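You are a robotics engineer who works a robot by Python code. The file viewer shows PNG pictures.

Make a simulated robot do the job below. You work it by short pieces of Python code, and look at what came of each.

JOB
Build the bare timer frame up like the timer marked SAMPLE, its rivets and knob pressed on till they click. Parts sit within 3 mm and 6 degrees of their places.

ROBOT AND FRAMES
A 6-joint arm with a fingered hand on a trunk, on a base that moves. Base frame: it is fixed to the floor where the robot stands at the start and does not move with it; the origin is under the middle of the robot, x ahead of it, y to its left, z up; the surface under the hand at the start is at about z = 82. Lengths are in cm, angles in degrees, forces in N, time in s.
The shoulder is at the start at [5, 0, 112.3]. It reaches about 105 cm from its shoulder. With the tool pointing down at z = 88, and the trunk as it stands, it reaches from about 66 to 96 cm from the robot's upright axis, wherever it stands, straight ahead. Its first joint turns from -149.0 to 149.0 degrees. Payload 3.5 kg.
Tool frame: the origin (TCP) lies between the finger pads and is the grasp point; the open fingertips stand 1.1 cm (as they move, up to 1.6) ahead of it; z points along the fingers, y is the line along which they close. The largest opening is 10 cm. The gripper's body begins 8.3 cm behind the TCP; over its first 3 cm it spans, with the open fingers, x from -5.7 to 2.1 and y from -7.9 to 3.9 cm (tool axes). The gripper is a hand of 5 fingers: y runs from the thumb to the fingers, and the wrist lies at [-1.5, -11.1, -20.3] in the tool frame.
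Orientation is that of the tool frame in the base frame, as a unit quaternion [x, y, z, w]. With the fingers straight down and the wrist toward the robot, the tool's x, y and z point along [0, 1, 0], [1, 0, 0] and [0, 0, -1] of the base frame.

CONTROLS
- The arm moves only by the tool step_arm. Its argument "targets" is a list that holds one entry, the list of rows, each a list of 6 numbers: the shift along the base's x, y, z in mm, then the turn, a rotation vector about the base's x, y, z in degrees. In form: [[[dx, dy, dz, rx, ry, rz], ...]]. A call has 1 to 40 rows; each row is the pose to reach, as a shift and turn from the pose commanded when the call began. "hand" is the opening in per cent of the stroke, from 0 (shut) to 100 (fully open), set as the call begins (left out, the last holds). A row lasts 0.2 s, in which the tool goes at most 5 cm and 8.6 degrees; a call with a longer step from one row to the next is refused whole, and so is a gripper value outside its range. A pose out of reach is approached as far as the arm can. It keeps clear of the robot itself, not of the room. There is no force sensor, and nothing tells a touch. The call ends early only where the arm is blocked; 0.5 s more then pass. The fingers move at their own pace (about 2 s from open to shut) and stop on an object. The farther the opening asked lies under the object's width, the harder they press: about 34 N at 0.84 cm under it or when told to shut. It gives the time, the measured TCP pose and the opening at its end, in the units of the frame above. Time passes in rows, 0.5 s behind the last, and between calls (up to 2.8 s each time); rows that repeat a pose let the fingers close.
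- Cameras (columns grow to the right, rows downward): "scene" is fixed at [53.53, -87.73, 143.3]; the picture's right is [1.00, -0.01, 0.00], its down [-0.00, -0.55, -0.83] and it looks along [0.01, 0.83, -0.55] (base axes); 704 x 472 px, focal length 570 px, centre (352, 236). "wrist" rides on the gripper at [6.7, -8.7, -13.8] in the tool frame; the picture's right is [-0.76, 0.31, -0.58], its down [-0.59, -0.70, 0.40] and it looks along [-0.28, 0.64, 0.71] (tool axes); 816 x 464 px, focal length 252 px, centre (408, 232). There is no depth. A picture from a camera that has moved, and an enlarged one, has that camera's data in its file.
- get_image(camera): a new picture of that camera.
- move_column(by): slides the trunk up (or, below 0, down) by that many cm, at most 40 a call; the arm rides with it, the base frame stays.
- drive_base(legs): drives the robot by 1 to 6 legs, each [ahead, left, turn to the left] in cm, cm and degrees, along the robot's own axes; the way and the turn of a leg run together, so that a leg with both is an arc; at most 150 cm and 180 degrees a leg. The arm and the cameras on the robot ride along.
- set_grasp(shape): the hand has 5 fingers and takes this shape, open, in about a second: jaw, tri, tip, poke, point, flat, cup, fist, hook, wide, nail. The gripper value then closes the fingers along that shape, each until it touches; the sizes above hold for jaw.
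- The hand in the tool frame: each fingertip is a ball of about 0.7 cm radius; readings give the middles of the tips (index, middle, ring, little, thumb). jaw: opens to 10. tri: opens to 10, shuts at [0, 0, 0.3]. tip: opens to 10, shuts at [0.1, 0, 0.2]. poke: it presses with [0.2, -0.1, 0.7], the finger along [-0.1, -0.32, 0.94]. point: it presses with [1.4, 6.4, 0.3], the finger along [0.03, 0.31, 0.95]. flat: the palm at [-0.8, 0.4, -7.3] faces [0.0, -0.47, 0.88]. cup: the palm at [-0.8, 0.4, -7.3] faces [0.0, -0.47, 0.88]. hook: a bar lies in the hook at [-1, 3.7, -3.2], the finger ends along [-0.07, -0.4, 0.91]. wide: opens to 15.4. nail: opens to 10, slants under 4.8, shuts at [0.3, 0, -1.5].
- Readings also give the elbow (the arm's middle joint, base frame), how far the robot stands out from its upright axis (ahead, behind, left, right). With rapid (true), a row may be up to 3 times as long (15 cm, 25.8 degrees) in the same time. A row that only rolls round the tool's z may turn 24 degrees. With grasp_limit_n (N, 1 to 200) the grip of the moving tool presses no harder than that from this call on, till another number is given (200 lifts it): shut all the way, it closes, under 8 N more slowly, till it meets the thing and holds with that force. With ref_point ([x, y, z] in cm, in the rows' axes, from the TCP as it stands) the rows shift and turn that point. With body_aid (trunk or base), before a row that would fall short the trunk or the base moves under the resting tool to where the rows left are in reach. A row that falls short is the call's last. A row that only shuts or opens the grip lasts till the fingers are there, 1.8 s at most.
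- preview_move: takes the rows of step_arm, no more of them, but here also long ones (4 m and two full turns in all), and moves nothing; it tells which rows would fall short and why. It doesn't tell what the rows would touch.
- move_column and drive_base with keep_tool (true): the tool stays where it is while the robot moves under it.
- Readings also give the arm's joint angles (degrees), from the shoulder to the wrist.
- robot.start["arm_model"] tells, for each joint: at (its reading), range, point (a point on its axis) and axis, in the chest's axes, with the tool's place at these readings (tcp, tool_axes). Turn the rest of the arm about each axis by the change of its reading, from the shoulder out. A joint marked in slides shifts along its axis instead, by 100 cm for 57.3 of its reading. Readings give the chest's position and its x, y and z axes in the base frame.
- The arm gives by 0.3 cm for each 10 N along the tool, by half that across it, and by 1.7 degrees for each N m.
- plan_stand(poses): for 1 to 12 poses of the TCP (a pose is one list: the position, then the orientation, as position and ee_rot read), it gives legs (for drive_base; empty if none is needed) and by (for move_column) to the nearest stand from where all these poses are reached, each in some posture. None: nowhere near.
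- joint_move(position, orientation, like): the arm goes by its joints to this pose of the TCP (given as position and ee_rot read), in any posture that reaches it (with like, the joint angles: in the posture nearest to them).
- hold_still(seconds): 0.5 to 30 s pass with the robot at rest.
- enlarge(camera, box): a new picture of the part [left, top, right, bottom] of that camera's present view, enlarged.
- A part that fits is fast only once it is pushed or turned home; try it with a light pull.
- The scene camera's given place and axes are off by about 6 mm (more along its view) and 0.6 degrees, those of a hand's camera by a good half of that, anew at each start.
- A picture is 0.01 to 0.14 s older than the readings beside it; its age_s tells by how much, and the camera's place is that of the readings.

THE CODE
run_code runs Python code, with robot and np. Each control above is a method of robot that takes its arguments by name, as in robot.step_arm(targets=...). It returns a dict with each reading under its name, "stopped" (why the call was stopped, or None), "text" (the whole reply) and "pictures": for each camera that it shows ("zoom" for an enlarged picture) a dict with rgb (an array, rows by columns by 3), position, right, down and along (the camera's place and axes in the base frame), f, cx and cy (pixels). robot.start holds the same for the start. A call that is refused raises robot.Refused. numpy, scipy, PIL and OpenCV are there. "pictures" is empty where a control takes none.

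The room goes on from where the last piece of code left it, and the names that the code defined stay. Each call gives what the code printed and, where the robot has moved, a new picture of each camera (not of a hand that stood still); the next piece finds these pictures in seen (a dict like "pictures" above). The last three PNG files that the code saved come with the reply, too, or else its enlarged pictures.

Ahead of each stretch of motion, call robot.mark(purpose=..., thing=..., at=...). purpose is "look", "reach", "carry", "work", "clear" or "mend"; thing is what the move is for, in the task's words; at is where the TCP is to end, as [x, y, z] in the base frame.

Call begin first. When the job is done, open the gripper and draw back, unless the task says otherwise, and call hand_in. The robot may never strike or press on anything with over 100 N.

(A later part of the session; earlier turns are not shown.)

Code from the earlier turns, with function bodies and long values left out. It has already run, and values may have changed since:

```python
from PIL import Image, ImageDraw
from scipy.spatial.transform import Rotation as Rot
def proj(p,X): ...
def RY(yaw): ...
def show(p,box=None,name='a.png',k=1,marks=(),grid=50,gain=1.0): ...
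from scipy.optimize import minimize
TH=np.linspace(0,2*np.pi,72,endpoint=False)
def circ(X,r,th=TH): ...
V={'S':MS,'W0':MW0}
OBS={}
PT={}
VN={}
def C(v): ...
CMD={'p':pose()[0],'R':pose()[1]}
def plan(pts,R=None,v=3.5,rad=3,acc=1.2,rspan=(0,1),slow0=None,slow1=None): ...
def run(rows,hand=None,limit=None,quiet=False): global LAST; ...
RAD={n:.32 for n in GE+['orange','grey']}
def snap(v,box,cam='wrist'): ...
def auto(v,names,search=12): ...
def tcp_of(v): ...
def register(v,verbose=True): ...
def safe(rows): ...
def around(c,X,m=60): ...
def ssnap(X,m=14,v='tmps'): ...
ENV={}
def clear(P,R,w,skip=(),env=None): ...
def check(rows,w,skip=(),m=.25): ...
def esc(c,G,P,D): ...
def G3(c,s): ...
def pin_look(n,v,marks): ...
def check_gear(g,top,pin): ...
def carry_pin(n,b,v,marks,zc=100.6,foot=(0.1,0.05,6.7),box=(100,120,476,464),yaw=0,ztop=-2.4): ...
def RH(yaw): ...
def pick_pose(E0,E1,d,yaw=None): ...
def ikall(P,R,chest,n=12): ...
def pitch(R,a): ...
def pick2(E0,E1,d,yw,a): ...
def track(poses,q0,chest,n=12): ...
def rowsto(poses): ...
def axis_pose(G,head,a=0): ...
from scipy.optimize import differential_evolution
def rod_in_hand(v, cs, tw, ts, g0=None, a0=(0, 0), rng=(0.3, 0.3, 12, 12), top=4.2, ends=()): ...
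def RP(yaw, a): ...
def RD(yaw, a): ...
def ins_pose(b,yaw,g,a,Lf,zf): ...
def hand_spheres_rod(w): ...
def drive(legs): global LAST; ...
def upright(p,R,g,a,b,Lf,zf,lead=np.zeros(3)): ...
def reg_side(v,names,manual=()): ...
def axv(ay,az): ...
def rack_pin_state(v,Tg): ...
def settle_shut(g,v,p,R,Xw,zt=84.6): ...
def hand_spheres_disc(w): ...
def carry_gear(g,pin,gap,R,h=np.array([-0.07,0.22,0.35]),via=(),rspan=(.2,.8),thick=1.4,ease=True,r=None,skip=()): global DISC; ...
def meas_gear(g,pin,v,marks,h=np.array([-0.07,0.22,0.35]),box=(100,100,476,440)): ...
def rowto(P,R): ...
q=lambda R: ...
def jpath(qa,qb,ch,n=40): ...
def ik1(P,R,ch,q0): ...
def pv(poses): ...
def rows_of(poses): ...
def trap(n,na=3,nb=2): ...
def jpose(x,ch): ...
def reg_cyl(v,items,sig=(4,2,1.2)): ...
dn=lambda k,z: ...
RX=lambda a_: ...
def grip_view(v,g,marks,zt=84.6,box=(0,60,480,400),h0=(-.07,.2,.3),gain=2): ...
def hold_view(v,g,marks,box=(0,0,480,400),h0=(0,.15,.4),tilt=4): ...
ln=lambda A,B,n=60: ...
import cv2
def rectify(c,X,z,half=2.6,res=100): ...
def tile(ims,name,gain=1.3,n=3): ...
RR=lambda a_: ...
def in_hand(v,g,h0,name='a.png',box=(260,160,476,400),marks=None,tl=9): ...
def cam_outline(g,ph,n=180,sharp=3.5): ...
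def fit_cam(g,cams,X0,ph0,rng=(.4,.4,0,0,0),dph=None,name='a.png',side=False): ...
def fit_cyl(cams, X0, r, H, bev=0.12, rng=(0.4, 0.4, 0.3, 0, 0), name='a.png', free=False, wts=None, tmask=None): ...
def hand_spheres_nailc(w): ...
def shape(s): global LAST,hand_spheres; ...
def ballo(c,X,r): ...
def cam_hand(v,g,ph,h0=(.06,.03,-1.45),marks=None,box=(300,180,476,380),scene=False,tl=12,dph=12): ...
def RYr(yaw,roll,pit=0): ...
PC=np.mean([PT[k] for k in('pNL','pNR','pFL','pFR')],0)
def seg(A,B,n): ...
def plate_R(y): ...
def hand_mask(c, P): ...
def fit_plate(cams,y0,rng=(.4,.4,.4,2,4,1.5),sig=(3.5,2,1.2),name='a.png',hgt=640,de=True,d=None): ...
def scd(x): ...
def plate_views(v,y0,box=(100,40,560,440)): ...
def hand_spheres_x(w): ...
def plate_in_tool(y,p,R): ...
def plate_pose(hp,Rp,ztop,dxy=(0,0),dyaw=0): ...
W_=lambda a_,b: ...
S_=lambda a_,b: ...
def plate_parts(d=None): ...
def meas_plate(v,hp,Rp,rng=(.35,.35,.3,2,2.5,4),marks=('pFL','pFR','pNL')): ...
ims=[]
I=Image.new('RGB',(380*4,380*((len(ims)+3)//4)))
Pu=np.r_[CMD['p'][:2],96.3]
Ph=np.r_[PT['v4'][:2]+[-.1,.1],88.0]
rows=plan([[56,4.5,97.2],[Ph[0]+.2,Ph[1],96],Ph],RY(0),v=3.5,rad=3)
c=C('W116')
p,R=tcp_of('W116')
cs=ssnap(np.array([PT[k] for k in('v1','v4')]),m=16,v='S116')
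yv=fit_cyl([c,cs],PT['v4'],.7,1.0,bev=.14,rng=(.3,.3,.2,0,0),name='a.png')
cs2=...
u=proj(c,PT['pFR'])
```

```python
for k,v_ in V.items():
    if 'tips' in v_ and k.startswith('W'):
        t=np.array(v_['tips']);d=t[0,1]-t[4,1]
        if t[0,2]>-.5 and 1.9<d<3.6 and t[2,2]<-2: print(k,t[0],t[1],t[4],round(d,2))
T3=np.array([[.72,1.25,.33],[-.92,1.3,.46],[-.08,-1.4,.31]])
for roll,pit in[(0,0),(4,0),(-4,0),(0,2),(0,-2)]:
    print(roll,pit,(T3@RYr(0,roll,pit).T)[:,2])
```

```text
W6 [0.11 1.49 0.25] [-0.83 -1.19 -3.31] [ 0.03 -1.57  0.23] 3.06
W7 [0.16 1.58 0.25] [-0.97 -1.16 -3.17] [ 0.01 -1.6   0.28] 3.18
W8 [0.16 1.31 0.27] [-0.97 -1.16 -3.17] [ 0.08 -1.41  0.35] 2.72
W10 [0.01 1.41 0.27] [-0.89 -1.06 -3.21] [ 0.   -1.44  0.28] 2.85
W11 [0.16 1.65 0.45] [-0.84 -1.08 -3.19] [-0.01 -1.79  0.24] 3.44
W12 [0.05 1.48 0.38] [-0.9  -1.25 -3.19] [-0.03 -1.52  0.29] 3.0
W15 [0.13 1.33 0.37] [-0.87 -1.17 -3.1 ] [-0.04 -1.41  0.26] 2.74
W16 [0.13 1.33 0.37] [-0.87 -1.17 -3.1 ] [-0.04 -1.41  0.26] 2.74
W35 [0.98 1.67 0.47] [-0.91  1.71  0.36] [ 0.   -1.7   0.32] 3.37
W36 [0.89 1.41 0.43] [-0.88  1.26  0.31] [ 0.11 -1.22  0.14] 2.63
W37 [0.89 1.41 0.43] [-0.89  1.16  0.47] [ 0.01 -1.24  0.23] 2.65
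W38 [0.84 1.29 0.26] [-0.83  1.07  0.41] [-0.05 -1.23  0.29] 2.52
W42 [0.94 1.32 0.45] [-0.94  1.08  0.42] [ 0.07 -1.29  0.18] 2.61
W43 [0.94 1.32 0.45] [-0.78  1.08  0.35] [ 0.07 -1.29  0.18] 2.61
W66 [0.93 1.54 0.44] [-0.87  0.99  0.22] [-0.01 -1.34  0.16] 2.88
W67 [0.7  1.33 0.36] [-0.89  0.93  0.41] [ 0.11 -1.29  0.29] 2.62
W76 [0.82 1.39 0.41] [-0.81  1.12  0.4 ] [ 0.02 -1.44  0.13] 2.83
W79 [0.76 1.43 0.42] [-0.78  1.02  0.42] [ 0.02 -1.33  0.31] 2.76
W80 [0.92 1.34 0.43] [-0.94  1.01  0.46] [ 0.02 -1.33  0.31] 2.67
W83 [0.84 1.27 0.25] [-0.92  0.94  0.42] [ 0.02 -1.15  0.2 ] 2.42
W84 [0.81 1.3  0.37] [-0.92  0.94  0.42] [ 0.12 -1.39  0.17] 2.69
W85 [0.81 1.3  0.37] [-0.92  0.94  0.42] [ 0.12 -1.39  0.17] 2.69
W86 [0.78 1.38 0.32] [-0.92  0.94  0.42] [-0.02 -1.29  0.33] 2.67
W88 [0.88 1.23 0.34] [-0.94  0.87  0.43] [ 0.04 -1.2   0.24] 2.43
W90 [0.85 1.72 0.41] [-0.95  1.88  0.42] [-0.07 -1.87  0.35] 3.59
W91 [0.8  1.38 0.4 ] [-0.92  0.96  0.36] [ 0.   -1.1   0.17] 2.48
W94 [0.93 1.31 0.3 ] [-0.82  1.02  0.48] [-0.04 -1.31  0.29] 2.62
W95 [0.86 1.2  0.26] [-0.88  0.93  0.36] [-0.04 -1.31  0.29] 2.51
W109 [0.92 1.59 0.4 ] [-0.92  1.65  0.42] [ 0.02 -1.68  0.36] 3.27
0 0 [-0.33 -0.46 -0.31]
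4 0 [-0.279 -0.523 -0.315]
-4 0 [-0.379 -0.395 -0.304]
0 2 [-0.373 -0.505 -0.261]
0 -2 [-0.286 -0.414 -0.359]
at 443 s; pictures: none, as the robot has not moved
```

```python
RV=RYr(0,-1,-2.5);HV=np.array([-.05,.07,.04])
CMD['p'],CMD['R']=p.copy(),R.copy()
Pg=yv[:3]-RV@HV;print(Pg)
robot.mark(purpose='reach',thing='rivet',at=Pg.round(2).tolist())
rows=plan([Pg],RV,v=1.0,slow1=(.4,.4));check(rows,2.6,skip=('v4','rivrack'),m=.3);safe(rows);run(rows)
run(np.zeros((3,6)),hand=0,limit=15)
snap('W117',[220,200,520,440]);VN.pop('W117',None);auto('W117',['pFR'],search=40);register('W117');c=C('W117');p,R=tcp_of('W117')
cs=ssnap(np.array([yv[:3]]),m=30,v='S117')
y1=fit_cyl([c,cs],yv[:3],.7,1.0,bev=.14,rng=(.2,.2,.2,0,0),name='a.png');print('in tool',R.T@(y1[:3]-p))
u=proj(c,y1[:3]);show(c,np.r_[u-220,u+220],'b.png',k=1.8,gain=1.8,grid=0);show(cs,None,'c.png',k=2.2,gain=1.6,grid=0)
```

```text
[62.904  6.891 85.906]
clearance (1.1, 'plate', 'thumb', [62.9, 6.9, 87.0])
t 443.6 rows 4 pos [62.96  6.8  85.78] err [ 0.056 -0.091 -0.126] rot err [-0.383  0.15   0.212] w 2.66 tips [0.8, 1.98, 0.4] [-0.88, 2.09, 0.46] [0.04, -2.09, 0.3] stop None
t 445.4 rows 3 pos [62.97  6.66 86.02] err [ 0.066 -0.231  0.114] rot err [-0.38  -0.013  0.051] w 0.51 tips [0.83, 1.04, 0.26] [-0.58, 1.12, 0.61] [0.08, -1.15, 0.31] stop None
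W117 VN [ 0.     0.001 -0.    -0.011  0.003 -0.002] res {'pFR': 0.0} tcp [62.935  6.748 86.047] tcp-cmd [ 0.031 -0.143  0.141] rot [-0.432  0.045 -0.141]
top [63.054  6.715 85.91 ] tilt [ 0. -0.] 
in tool [-0.029  0.113  0.142]
at 445 s; pictures: scene, wrist, a.png, b.png, c.png
```

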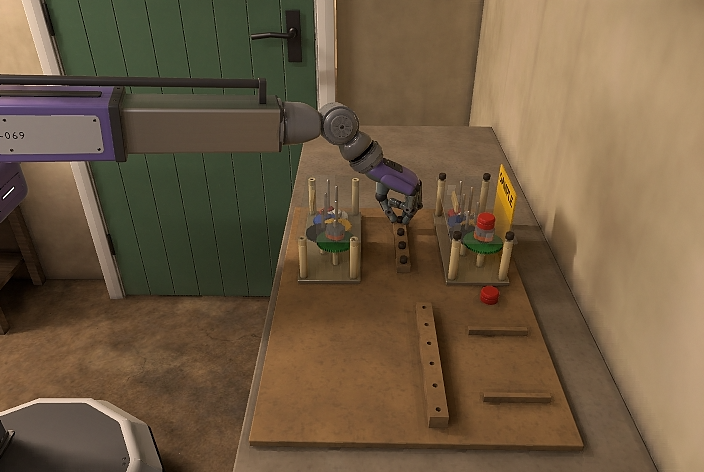

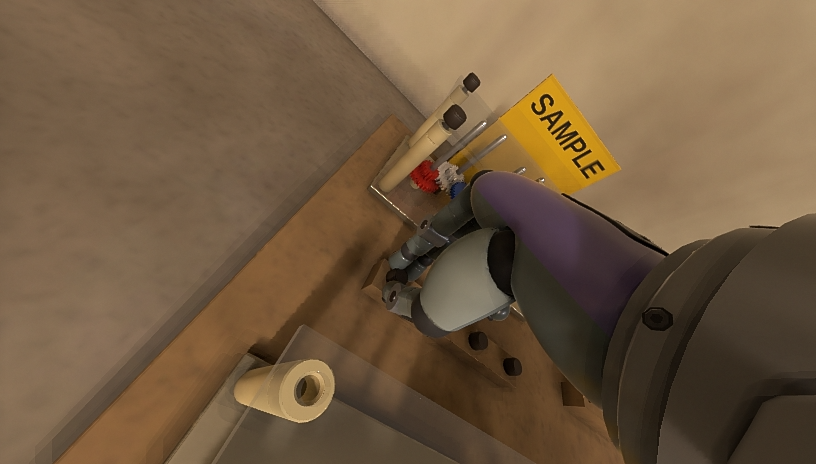

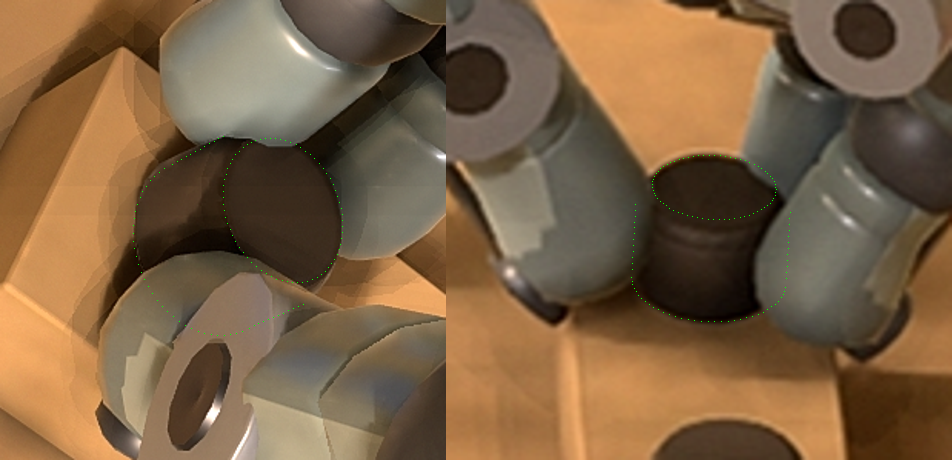

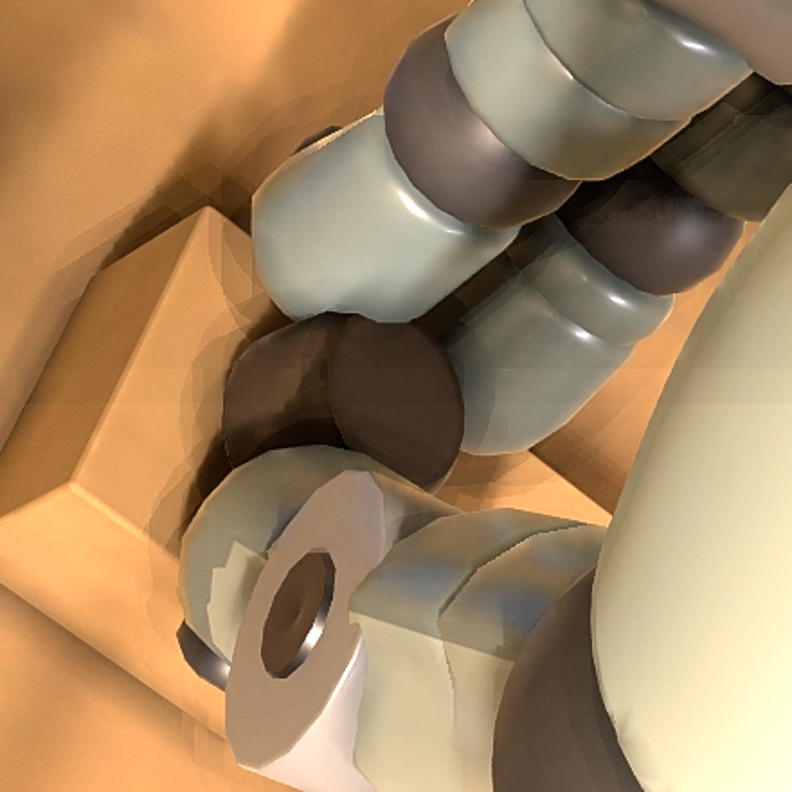

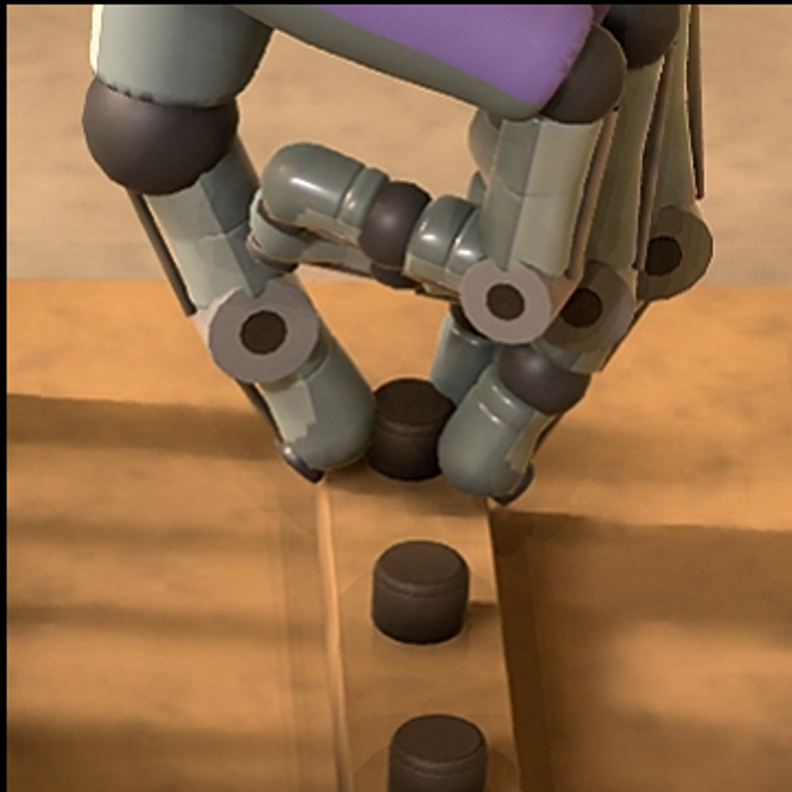

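```python
robot.mark(purpose='carry',thing='rivet',at=[45.7,11.3,93.4])
run([[.3,-.5,2,0,0,0],[.4,-.8,5,0,0,0],[.4,-.8,9.5,0,0,0]])
snap('W118',[220,200,520,440]);VN.pop('W118',None);auto('W118',['pFR'],search=40);register('W118');c=C('W118');p,R=tcp_of('W118')
X=p+R@[-.03,.11,.14]
cs=ssnap(np.array([X]),m=24,v='S118')
y1=fit_cyl([c,cs],X,.7,1.0,bev=.14,rng=(.25,.25,.4,0,0),name='a.png');print('in tool',R.T@(y1[:3]-p))
u=proj(c,y1[:3]);show(c,np.r_[u-220,u+220],'b.png',k=1.8,gain=1.8,grid=0);show(cs,None,'c.png',k=2.6,gain=1.6,grid=0)
```

```text
t 446.5 rows 3 pos [62.84  6.82 86.81] err [-0.104  0.009 -0.046] rot err [-0.219 -0.011  0.136] w 0.46 tips [0.89, 1.23, 0.28] [-0.93, 0.4, 0.26] [0.1, -1.06, 0.21] stop None
W118 VN [ 0.005  0.002 -0.    -0.024  0.045 -0.016] res {'pFR': 0.1} tcp [62.884  6.836 86.824] tcp-cmd [-0.06   0.025 -0.032] rot [-0.461  0.185  0.062]
top [63.2    6.82  86.732] tilt [ 0. -0.] 
in tool [-0.013  0.312  0.105]
at 447 s; pictures: scene, wrist, a.png, b.png, c.png
```

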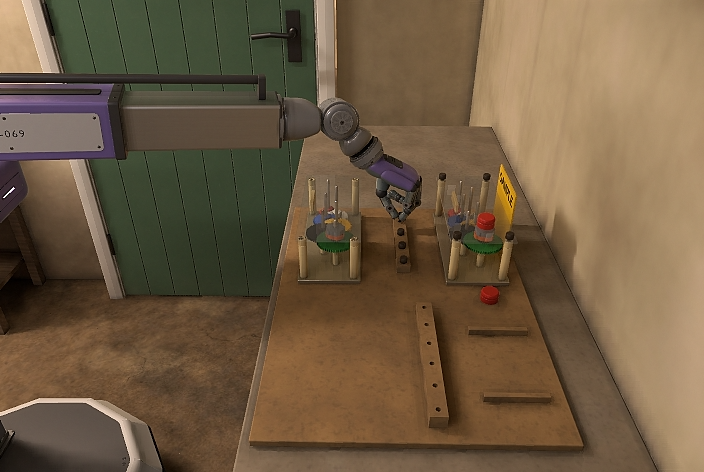

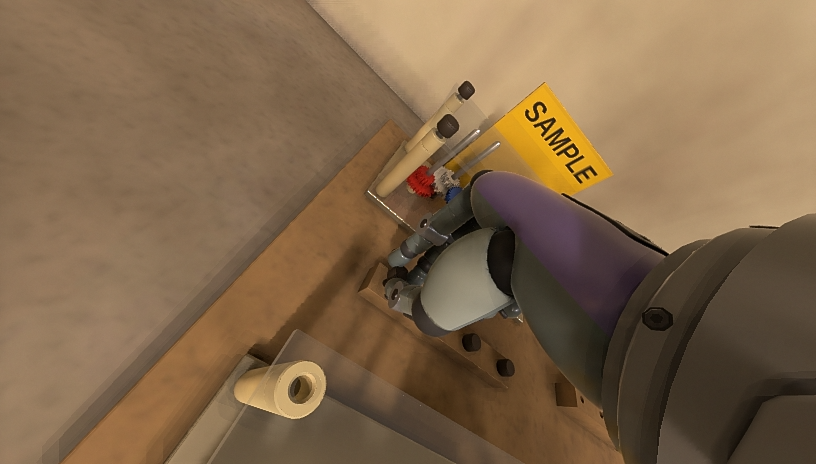

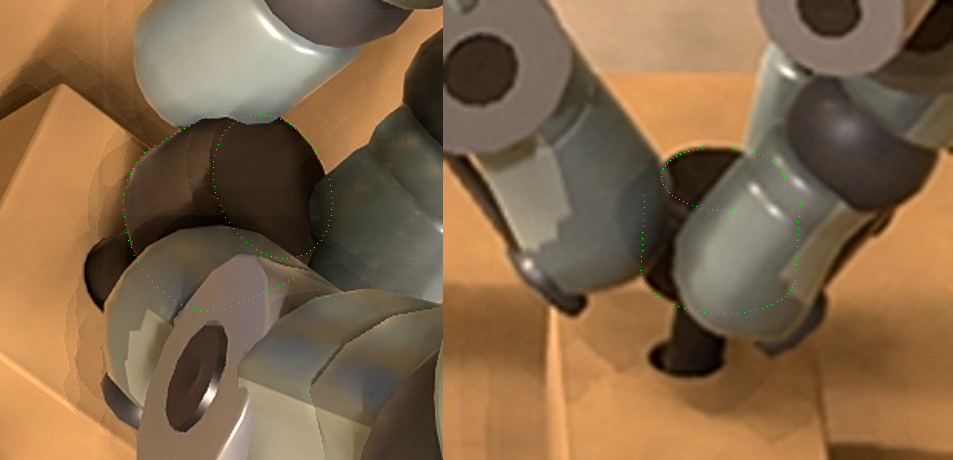

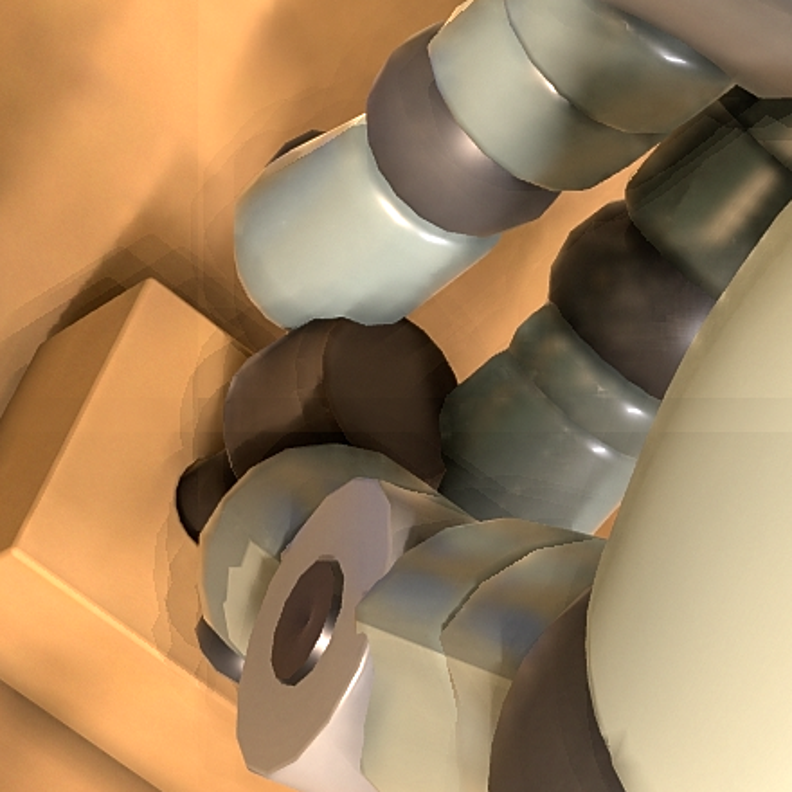

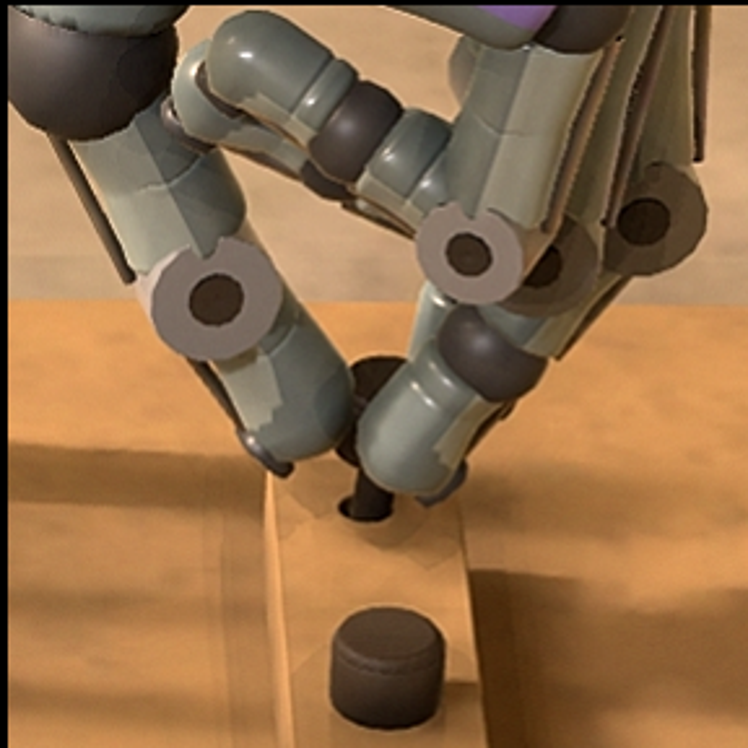

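```python
u=proj(c,y1[:3]-[0,0,.8]);I1=show(c,np.r_[u-130,u+130],None,k=3,gain=2.6,grid=0)
u=proj(cs,y1[:3]-[0,0,.9]);I2=show(cs,np.r_[u-65,u+65],None,k=6,gain=2.4,grid=0)
I=Image.new('RGB',(1560,780));I.paste(I1,(0,0));I.paste(I2,(780,0));I.save('a.png')
```

```text
at 447 s; pictures: a.png
```

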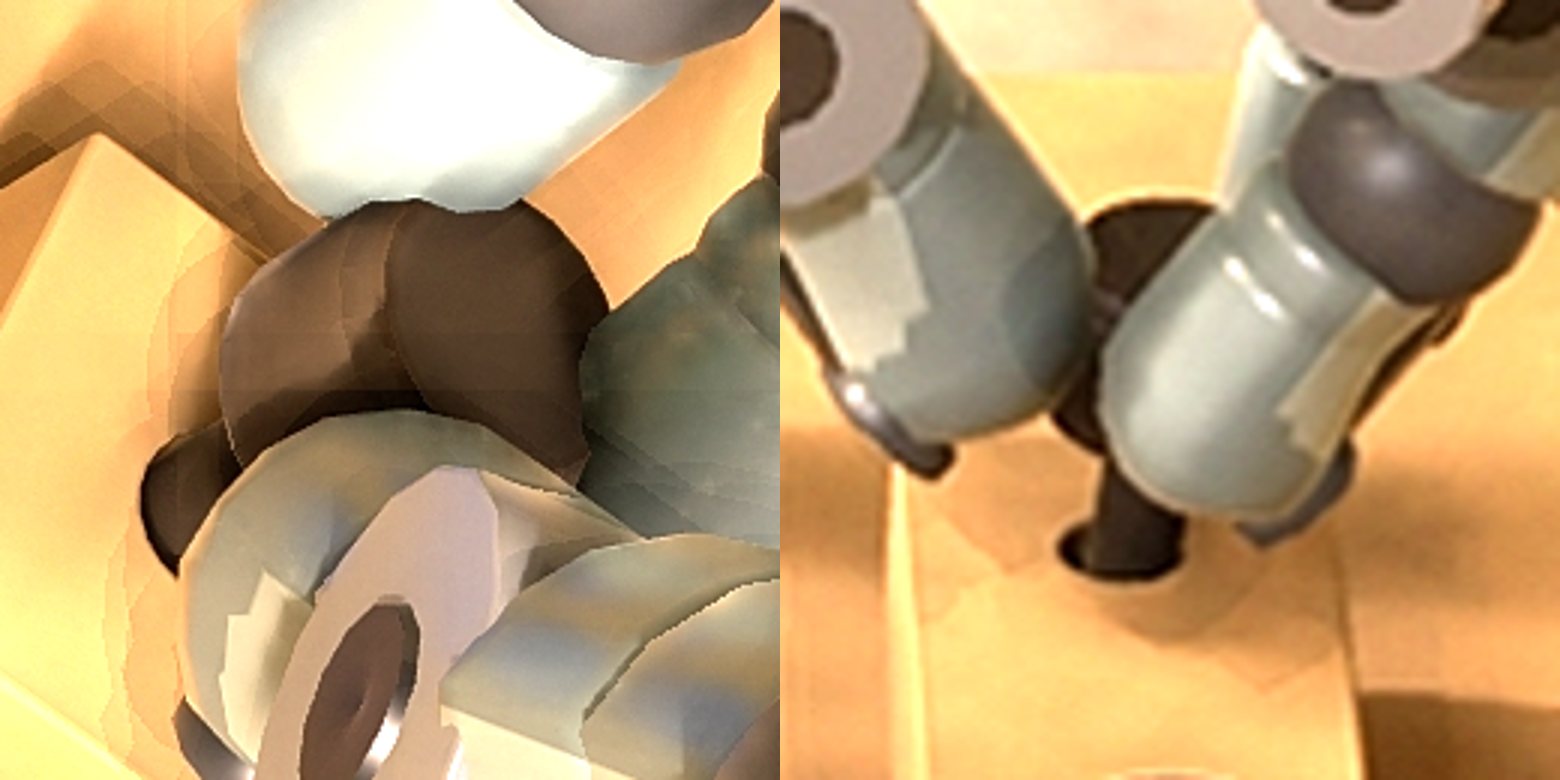

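```python
def rivet_parts(T,Rm,c,Ls,r_=.7,H_=1.0,b_=.14,rs=.245):
    Dc=np.c_[-np.sin(TH),np.cos(TH),0*TH];d=Rm.T@(c['position']-T);L=circ([0,0,0],1);near=(L[:,:2]@d[:2])>r_*1.0
    dd=d[:2]/np.linalg.norm(d[:2])
    out=[(L*(r_-b_),Dc,1.),((L*(r_-.02)-[0,0,H_-.02])[near],Dc[near],1.)]
    for s in(1,-1):
        for rr,z0,z1,w in((r_,-H_+.08,-b_-.08,.5),(rs,-H_-Ls+.2,-H_-.05,1.)):
            an=np.arccos(min(rr/np.linalg.norm(d[:2]),1));e=np.array([[np.cos(s*an),-np.sin(s*an)],[np.sin(s*an),np.cos(s*an)]])@dd;zz=np.linspace(z0,z1,20)
            P=np.c_[np.tile(e*rr,(20,1)),zz]
            if rr==rs:
                t=(-H_-P[:,2])/(d[2]-P[:,2]);Q=P+(d-P)*t[:,None];P=P[np.linalg.norm(Q[:,:2],axis=1)>r_+.03]
            if len(P): out.append((P,np.tile([0,0,1.],(len(P),1)),w))
    return [(P@Rm.T+T,D@Rm.T,w) for P,D,w in out]
def darkmask(c,th=None):
    im=cv2.GaussianBlur(c['rgb'].astype(np.float32),(0,0),.8);r,g,b=im[...,0],im[...,1],im[...,2]
    return im
def rivet_score(c,G,parts_,M):
    s=0
    for P,D,w in parts_:
        u=proj(c,P);i=np.clip(u[:,1].astype(int),0,M.shape[0]-1);j=np.clip(u[:,0].astype(int),0,M.shape[1]-1)
        s+=w*(esc(c,G,P,D)*M[i,j]).sum()/max(len(P),20)
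    return s
def finger_mask(c,dil):
    im=cv2.GaussianBlur(c['rgb'].astype(np.float32),(0,0),1.0);r,g,b=im[...,0],im[...,1],im[...,2]
    m=((g>.93*r)&(g>45)).astype(np.uint8);m=cv2.morphologyEx(m,cv2.MORPH_OPEN,np.ones((3,3),np.uint8))
    return 1-cv2.dilate(m,cv2.getStructuringElement(cv2.MORPH_ELLIPSE,(2*dil+1,2*dil+1)))
def fit_rivet(cams,X0,tilt0=(0,0),Ls=1.4,rng=(.3,.3,.3,12,12),name='a.png',hgt=640):
    X0=np.array(X0,float);cams=[around(c,np.vstack([circ(X0,1.2),circ(X0-[0,0,1+Ls],.9)]),25) for c in cams]
    Ms=[finger_mask(c,4 if c['cam']=='wrist' else 2) for c in cams]
    def PR(x): return X0+x[:3],Rot.from_rotvec(np.radians([tilt0[0]+x[3],tilt0[1]+x[4],0])).as_matrix()
    def sc(x,Gs): T,Rm=PR(x);return -sum(rivet_score(c,G,rivet_parts(T,Rm,c,Ls),M) for c,G,M in zip(cams,Gs,Ms))
    Gs=[G3(c,2 if c['cam']=='wrist' else 1.1) for c in cams]
    x=differential_evolution(sc,[(-r_-1e-6,r_+1e-6) for r_ in rng],args=(Gs,),seed=2,tol=1e-3,popsize=20,maxiter=120,polish=False,recombination=.9).x
    Gs=[G3(c,1.1 if c['cam']=='wrist' else .8) for c in cams];st=np.array([.02,.02,.02,.5,.5])*[r_>0 for r_ in rng]+1e-9
    r=minimize(sc,x,args=(Gs,),method='Nelder-Mead',options=dict(initial_simplex=np.vstack([x,x+np.diag(st)]),maxfev=600,xatol=2e-3,fatol=1e-3));x=r.x
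    T,Rm=PR(x)
    ims=[show(c,None,None,k=hgt/c['rgb'].shape[0],gain=2.0,grid=0,marks=[proj(c,P) for P,D,w in rivet_parts(T,Rm,c,Ls) if len(P)>1]) for c in cams]
    I=Image.new('RGB',(sum(i.width for i in ims),hgt));x_=0
    for i in ims: I.paste(i,(x_,0));x_+=i.width
    I.save(name);tl_=np.array(tilt0)+x[3:5];print('rivet top',T,'tilt',tl_,'score',round(-r.fun,2));return T,Rm[:,2],tl_
T,ax,tl_=fit_rivet([C('W118'),C('S118')],y1[:3],Ls=.95,name='a.png');print(R.T@(T-p),R.T@ax)
snap('W119',[220,200,520,440]);VN['W119']=VN['W118'];cs=ssnap(np.array([T]),m=24,v='S119')
T,ax,tl_=fit_rivet([C('W119'),cs],y1[:3],Ls=.95,name='b.png');print(R.T@(T-p),R.T@ax)
```

```text
rivet top [63.247  6.872 86.717] tilt [-4.432  6.879] score 13.12
[0.038 0.358 0.121] [ 0.052  0.16  -0.986]
rivet top [63.244  6.87  86.715] tilt [-4.334  6.88 ] score 13.08
[0.036 0.355 0.122] [ 0.05   0.16  -0.986]
at 447 s; pictures: a.png, b.png
```

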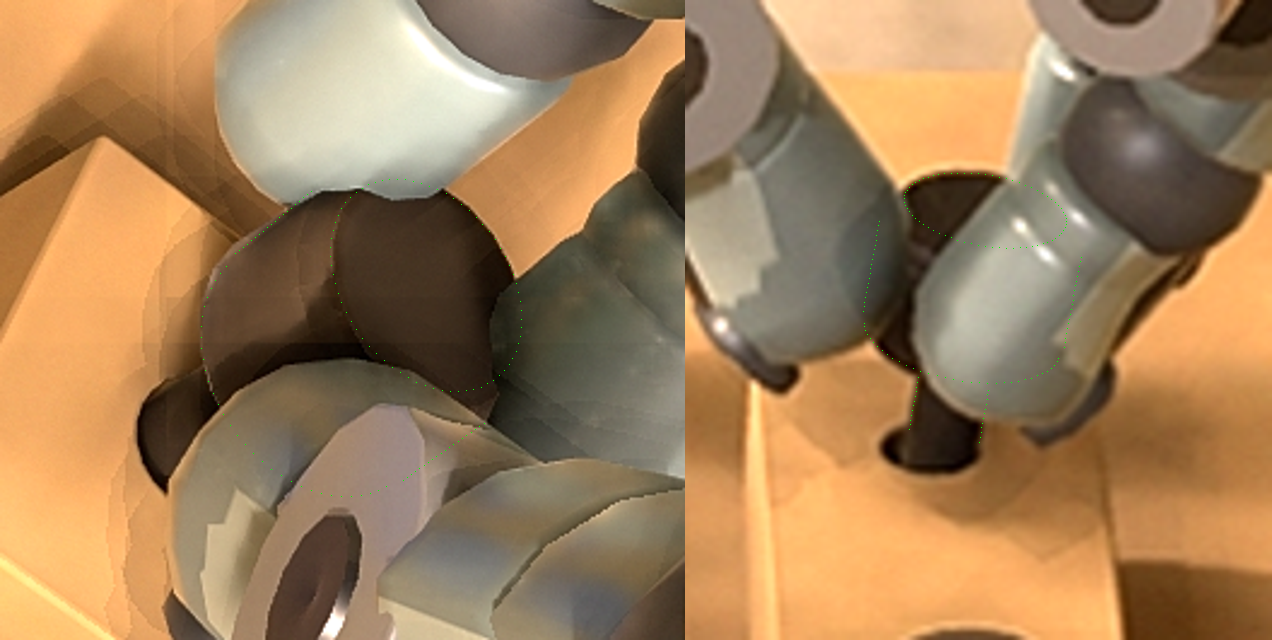

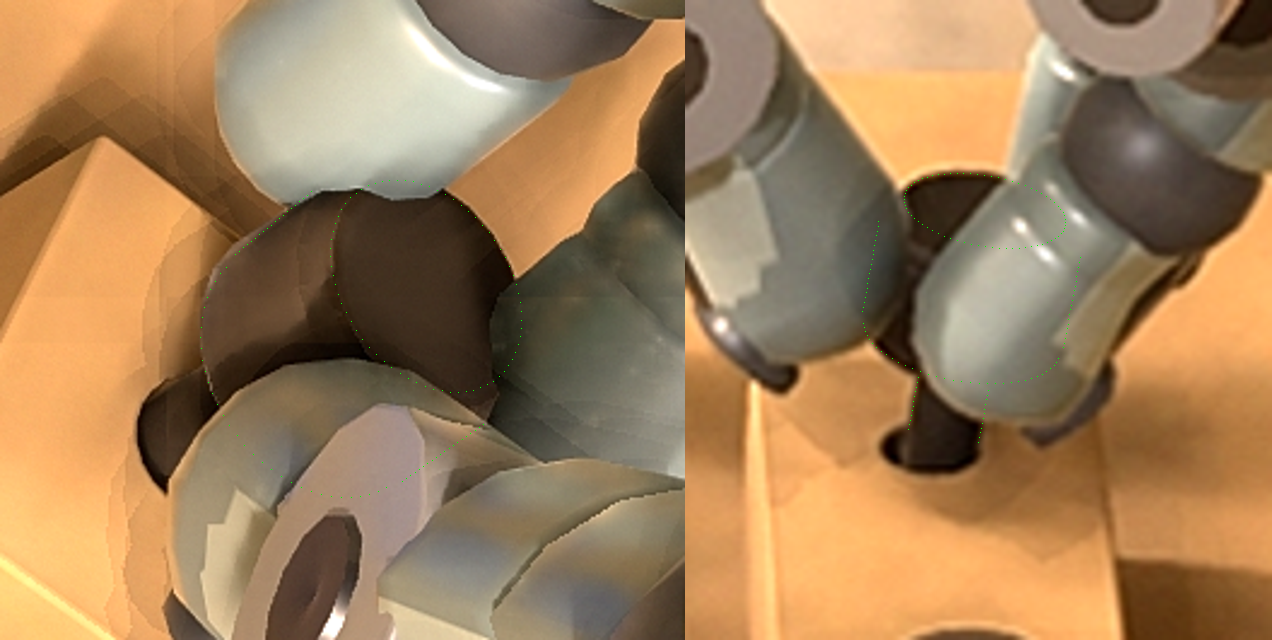

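```python
run([[-.5,-.1,2,0,0,0],[-.8,-.2,5,0,0,0],[-.8,-.2,9,0,0,0],[-.8,-.2,12,0,0,0]],limit=9)
def rivet_now(v,h,a,marks=('pFR',),Ls=1.4,rng=(.25,.25,.25,10,10),box=(220,200,520,440),search=40):
    snap(v,list(box));VN.pop(v,None)
    for k in [k for k in OBS if k[0]==v]: del OBS[k]
    if marks: auto(v,list(marks),search=search);register(v)
    p,R=tcp_of(v);X=p+R@h;aw=R@a;t0=np.degrees([-aw[1],aw[0]])
    cs=ssnap(np.array([X,X-[0,0,3]]),m=20,v='S'+v[1:])
    T,ax,tl_=fit_rivet([C(v),cs],X,t0,Ls=Ls,rng=rng);h=R.T@(T-p);a=R.T@ax;print('in tool',h,a);return p,R,T,ax,h,a
h=R.T@(T-p);a=R.T@ax
p,R,T,ax,h,a=rivet_now('W120',h,a)
```

```text
t 447.8 rows 4 pos [62.93  6.74 88.01] err [ 0.066 -0.051 -0.046] rot err [-0.219 -0.011  0.136] w 0.33 tips [0.85, 1.22, 0.28] [-0.82, 0.53, 0.35] [0.02, -1.05, 0.36] stop None
W120 VN [-0.     0.006 -0.002 -0.06  -0.002 -0.004] res {'pFR': 0.1} tcp [62.889  6.825 88.074] tcp-cmd [0.026 0.033 0.019] rot [-0.327  0.278  0.092]
rivet top [63.256  6.772 87.926] tilt [3.851 5.181] score 19.96
in tool [-0.05   0.361  0.163] [-0.09   0.128 -0.988]
at 448 s; pictures: scene, wrist, a.png
```

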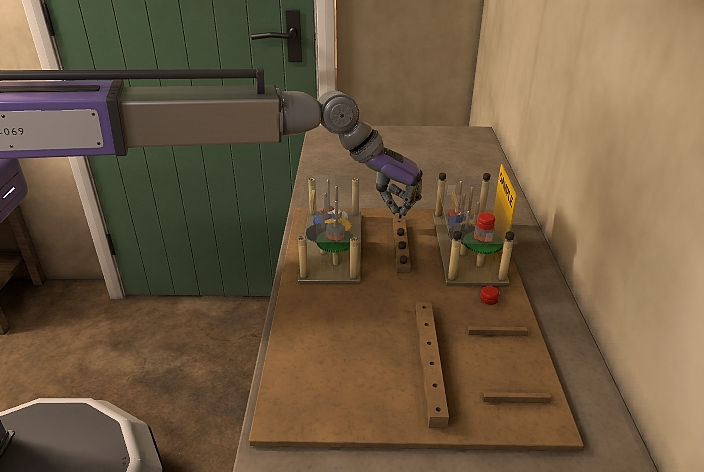

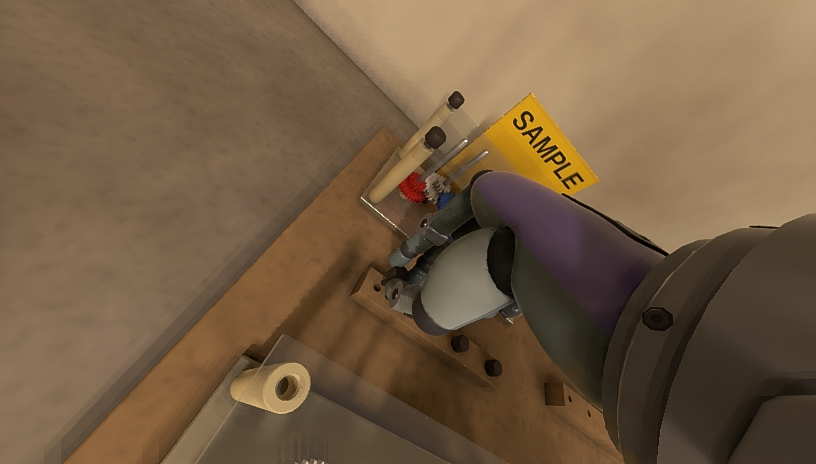

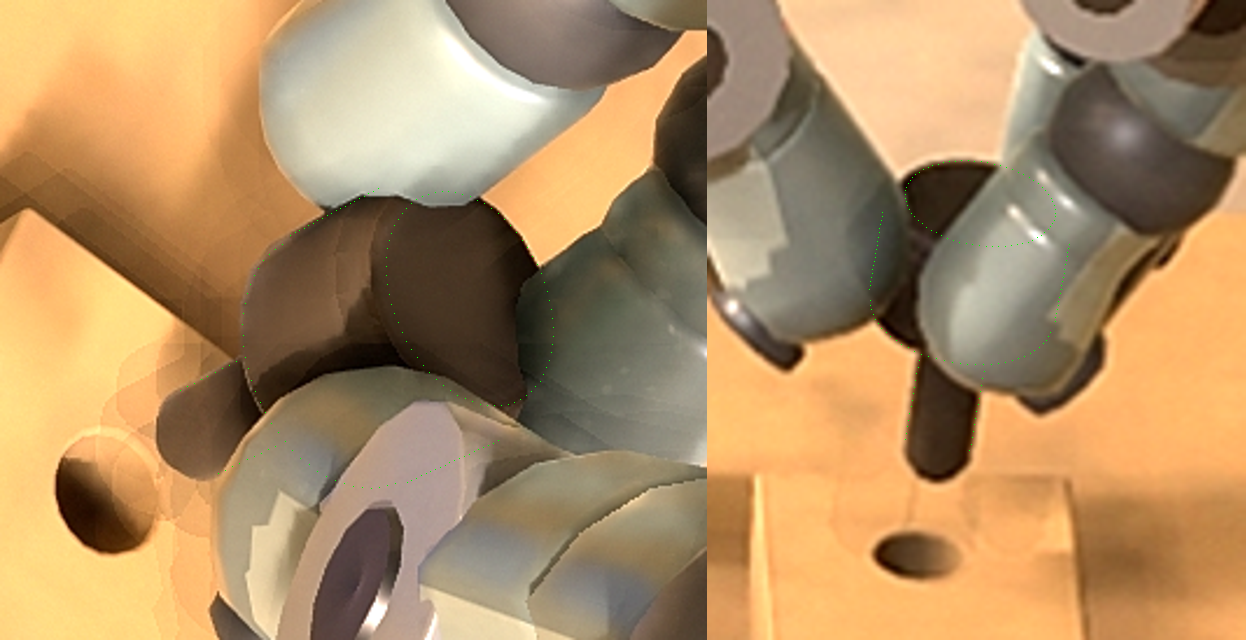

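```python
RM=dict(r=.7,H=1.0,b=.14,rs=.245,Ls=1.45,ch=.1)
def rivet_parts(T,Rm,c,M_):
    r_,H_,b_,rs,Ls,ch=[M_[k] for k in('r','H','b','rs','Ls','ch')]
    Dc=np.c_[-np.sin(TH),np.cos(TH),0*TH];d=Rm.T@(c['position']-T);L=circ([0,0,0],1);dd=d[:2]/np.linalg.norm(d[:2]);cs_=L[:,:2]@dd
    def vis(P):
        t=(-H_-P[:,2])/(d[2]-P[:,2]);Q=P+(d-P)*t[:,None];return np.linalg.norm(Q[:,:2],axis=1)>r_+.03
    out=[(L*(r_-b_),Dc,1.2),((L*(r_-.03)-[0,0,H_-.03])[cs_>.1],Dc[cs_>.1],1.)]
    el=d[2]/np.linalg.norm(d)
    k=cs_>(.3 if el<.707 else 0);out.append(((L*(rs-ch)-[0,0,H_+Ls])[k] if el<.707 else (L*rs-[0,0,H_+Ls-ch*1.2])[k],Dc[k],1.))
    for s in(1,-1):
        for rr,z0,z1,w in((r_,-H_+.08,-b_-.08,.5),(rs,-H_-Ls+.2,-H_-.05,.8)):
            an=np.arccos(min(rr/np.linalg.norm(d[:2]),1));e=np.array([[np.cos(s*an),-np.sin(s*an)],[np.sin(s*an),np.cos(s*an)]])@dd;zz=np.linspace(z0,z1,20)
            P=np.c_[np.tile(e*rr,(20,1)),zz]
            if rr==rs: P=P[vis(P)]
            if len(P): out.append((P,np.tile([0,0,1.],(len(P),1)),w))
    return [(P@Rm.T+T,D@Rm.T,w) for P,D,w in out]
def fit_rivet(cams,X0,tilt0=(0,0),Ls=None,rng=(.3,.3,.3,12,12),name='a.png',hgt=640,free=(),de=True):
    M0=dict(RM)
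    if Ls: M0['Ls']=Ls
    X0=np.array(X0,float);cams=[around(c,np.vstack([circ(X0,1.2),circ(X0-[0,0,1+M0['Ls']],.9)]),25) for c in cams]
    Ms=[finger_mask(c,4 if c['cam']=='wrist' else 2) for c in cams]
    def PR(x): return X0+x[:3],Rot.from_rotvec(np.radians([tilt0[0]+x[3],tilt0[1]+x[4],0])).as_matrix(),{**M0,**{k:M0[k]+x[5+i] for i,k in enumerate(free)}}
    def sc(x,Gs): T,Rm,M_=PR(x);return -sum(rivet_score(c,G,rivet_parts(T,Rm,c,M_),M) for c,G,M in zip(cams,Gs,Ms))
    Gs=[G3(c,2 if c['cam']=='wrist' else 1.1) for c in cams];x=np.zeros(5+len(free))
    if de: x=differential_evolution(sc,[(-r_-1e-6,r_+1e-6) for r_ in rng]+[(-.25,.25) if k=='Ls' else(-.06,.06) for k in free],args=(Gs,),seed=2,tol=1e-3,popsize=20,maxiter=150,polish=False,recombination=.9).x
    Gs=[G3(c,1.1 if c['cam']=='wrist' else .8) for c in cams];st=np.r_[np.array([.02,.02,.02,.5,.5])*[r_>0 for r_ in rng],[.01]*len(free)]+1e-9
    r=minimize(sc,x,args=(Gs,),method='Nelder-Mead',options=dict(initial_simplex=np.vstack([x,x+np.diag(st)]),maxfev=900,xatol=2e-3,fatol=1e-3));x=r.x
    T,Rm,M_=PR(x)
    ims=[show(c,None,None,k=hgt/c['rgb'].shape[0],gain=2.0,grid=0,marks=[proj(c,P) for P,D,w in rivet_parts(T,Rm,c,M_) if len(P)>1]) for c in cams]
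    I=Image.new('RGB',(sum(i.width for i in ims),hgt));x_=0
    for i in ims: I.paste(i,(x_,0));x_+=i.width
    I.save(name);tl_=np.array(tilt0)+x[3:5];print('rivet top',T,'tilt',tl_,'tip',T-Rm[:,2]*(M_['H']+M_['Ls']),'score',round(-r.fun,2),{k:round(M_[k],3) for k in free});return T,Rm[:,2],tl_
T,ax,tl_=fit_rivet([C('W120'),C('S120')],T,(0,6),rng=(.2,.2,.2,7,5),free=('r','H','b','rs','Ls','ch'),hgt=760);print(R.T@(T-p),R.T@ax)
```

```text
rivet top [63.256  6.807 87.913] tilt [2.781 5.085] tip [63.041  6.924 85.496] score 32.28 {'r': np.float64(0.675), 'H': np.float64(1.045), 'b': np.float64(0.083), 'rs': np.float64(0.247), 'Ls': np.float64(1.384), 'ch': np.float64(0.122)}
[-0.015  0.36   0.176] [-0.072  0.127 -0.989]
at 448 s; pictures: a.png
```

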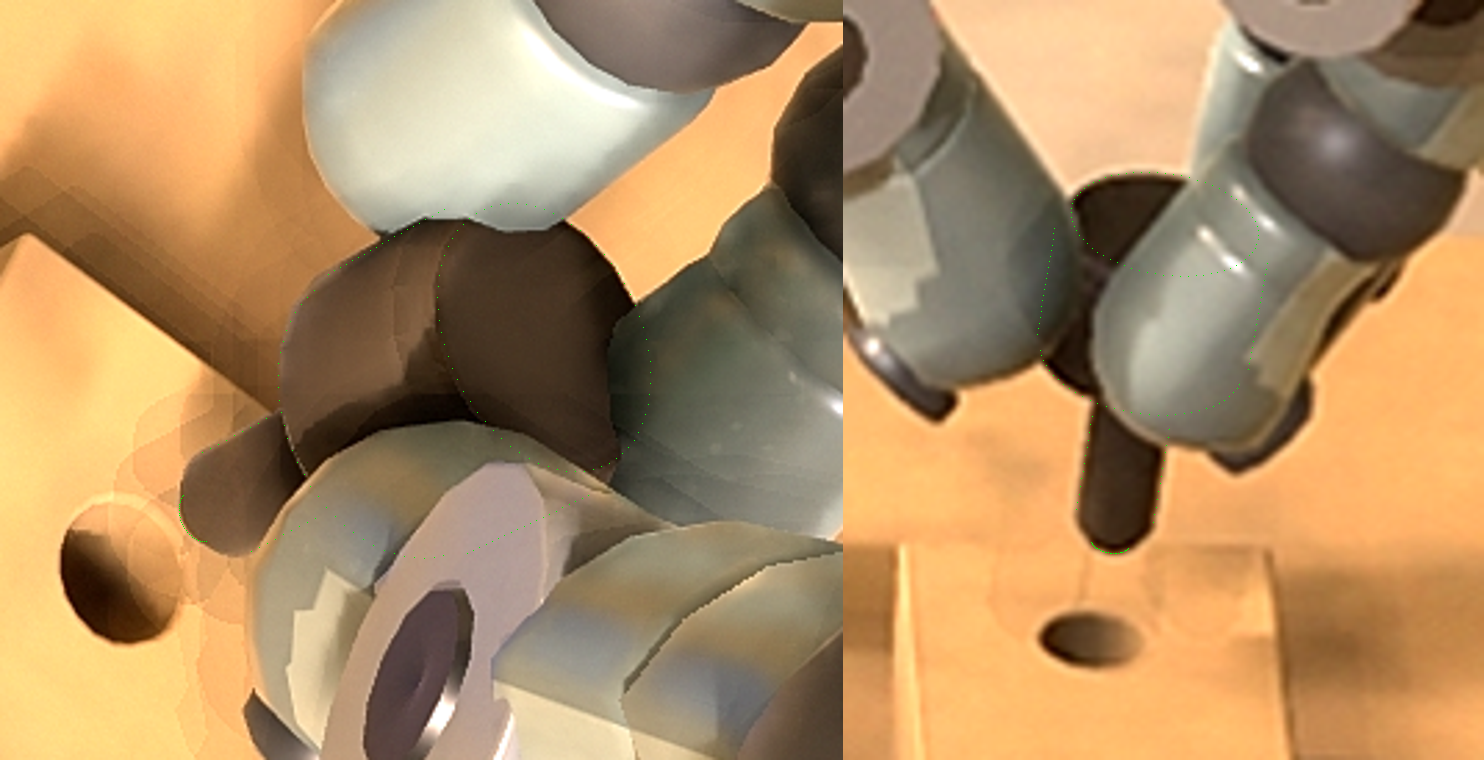

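```python
RM.update(r=.68,H=1.03,b=.09,rs=.247,Ls=1.39,ch=.12);LR=RM['H']+RM['Ls']
h=R.T@(T-p);a=R.T@ax
def upright_R(R,a):
    aw=R@a;v_=np.cross(aw,[0,0,1.]);return Rot.from_rotvec(v_/max(np.linalg.norm(v_),1e-9)*np.arcsin(np.linalg.norm(v_))).as_matrix()@R
def rivet_pose(R,h,a,xy,ztip,k=1.):
    Rn=upright_R(R,a)
    if k!=1: Rn=Rot.from_rotvec(Rot.from_matrix(Rn@R.T).as_rotvec()*k).as_matrix()@R
    return np.r_[xy[:2],ztip]-Rn@(h-a*LR),Rn
def rivet_extra(h,a): return np.array([np.r_[h-a*t,.7 if t<.6 else .25] for t in(.5,1.2,1.6,1.9,LR-.25)])
hand_spheres=hand_spheres_x;EXTRA=rivet_extra(h,a)
CMD['p'],CMD['R']=p.copy(),R.copy()
Pt,Rt=rivet_pose(R,h,a,PT['pFL'],92.66);print(Pt)
robot.mark(purpose='carry',thing='rivet',at=(Pt-[0,0,1.7]).round(1).tolist())
rows=plan([[p[0]-.3,p[1]+.5,96.8],[Pt[0]+2,Pt[1],96.8],Pt+[0,0,1.0],Pt],Rt,v=2.6,rad=3,acc=.8,rspan=(.3,.9),slow1=(1,.6))
check(rows,1.2,skip=('v4',),m=.3);safe(rows);run(rows)
p,R,T,ax,h,a=rivet_now('W121',h,a,marks=('pFR','pNL','pNR'),box=(250,130,560,440),search=22,rng=(.25,.25,.25,6,6))
print(T-ax*LR-PT['pFL'])
```

```text
[45.363 11.313 95.207]
clearance (0.4, 'plate', 'part', [45.4, 11.3, 95.2])
t 451.0 rows 14 pos [45.39 11.37 95.15] err [ 0.027  0.057 -0.057] rot err [ 0.221  0.007 -0.024] w 0.28 tips [0.85, 1.22, 0.28] [-0.82, 0.53, 0.35] [0.02, -1.05, 0.36] stop None
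W121 VN [-0.015 -0.012 -0.011 -0.041  0.02   0.045] res {'pFR': 0.2, 'pNL': 0.6, 'pNR': 0.9} tcp [45.302 11.314 95.17 ] tcp-cmd [-0.061  0.001 -0.037] rot [ 0.089 -0.153 -0.029]
rivet top [45.653 11.323 95.079] tilt [ 0.822 -0.651] tip [45.68  11.358 92.649] score 38.86 {}
in tool [0.017 0.336 0.135] [-0.084  0.118 -0.989]
[-0.063  0.07   0.785]
at 451 s; pictures: scene, wrist, a.png
```

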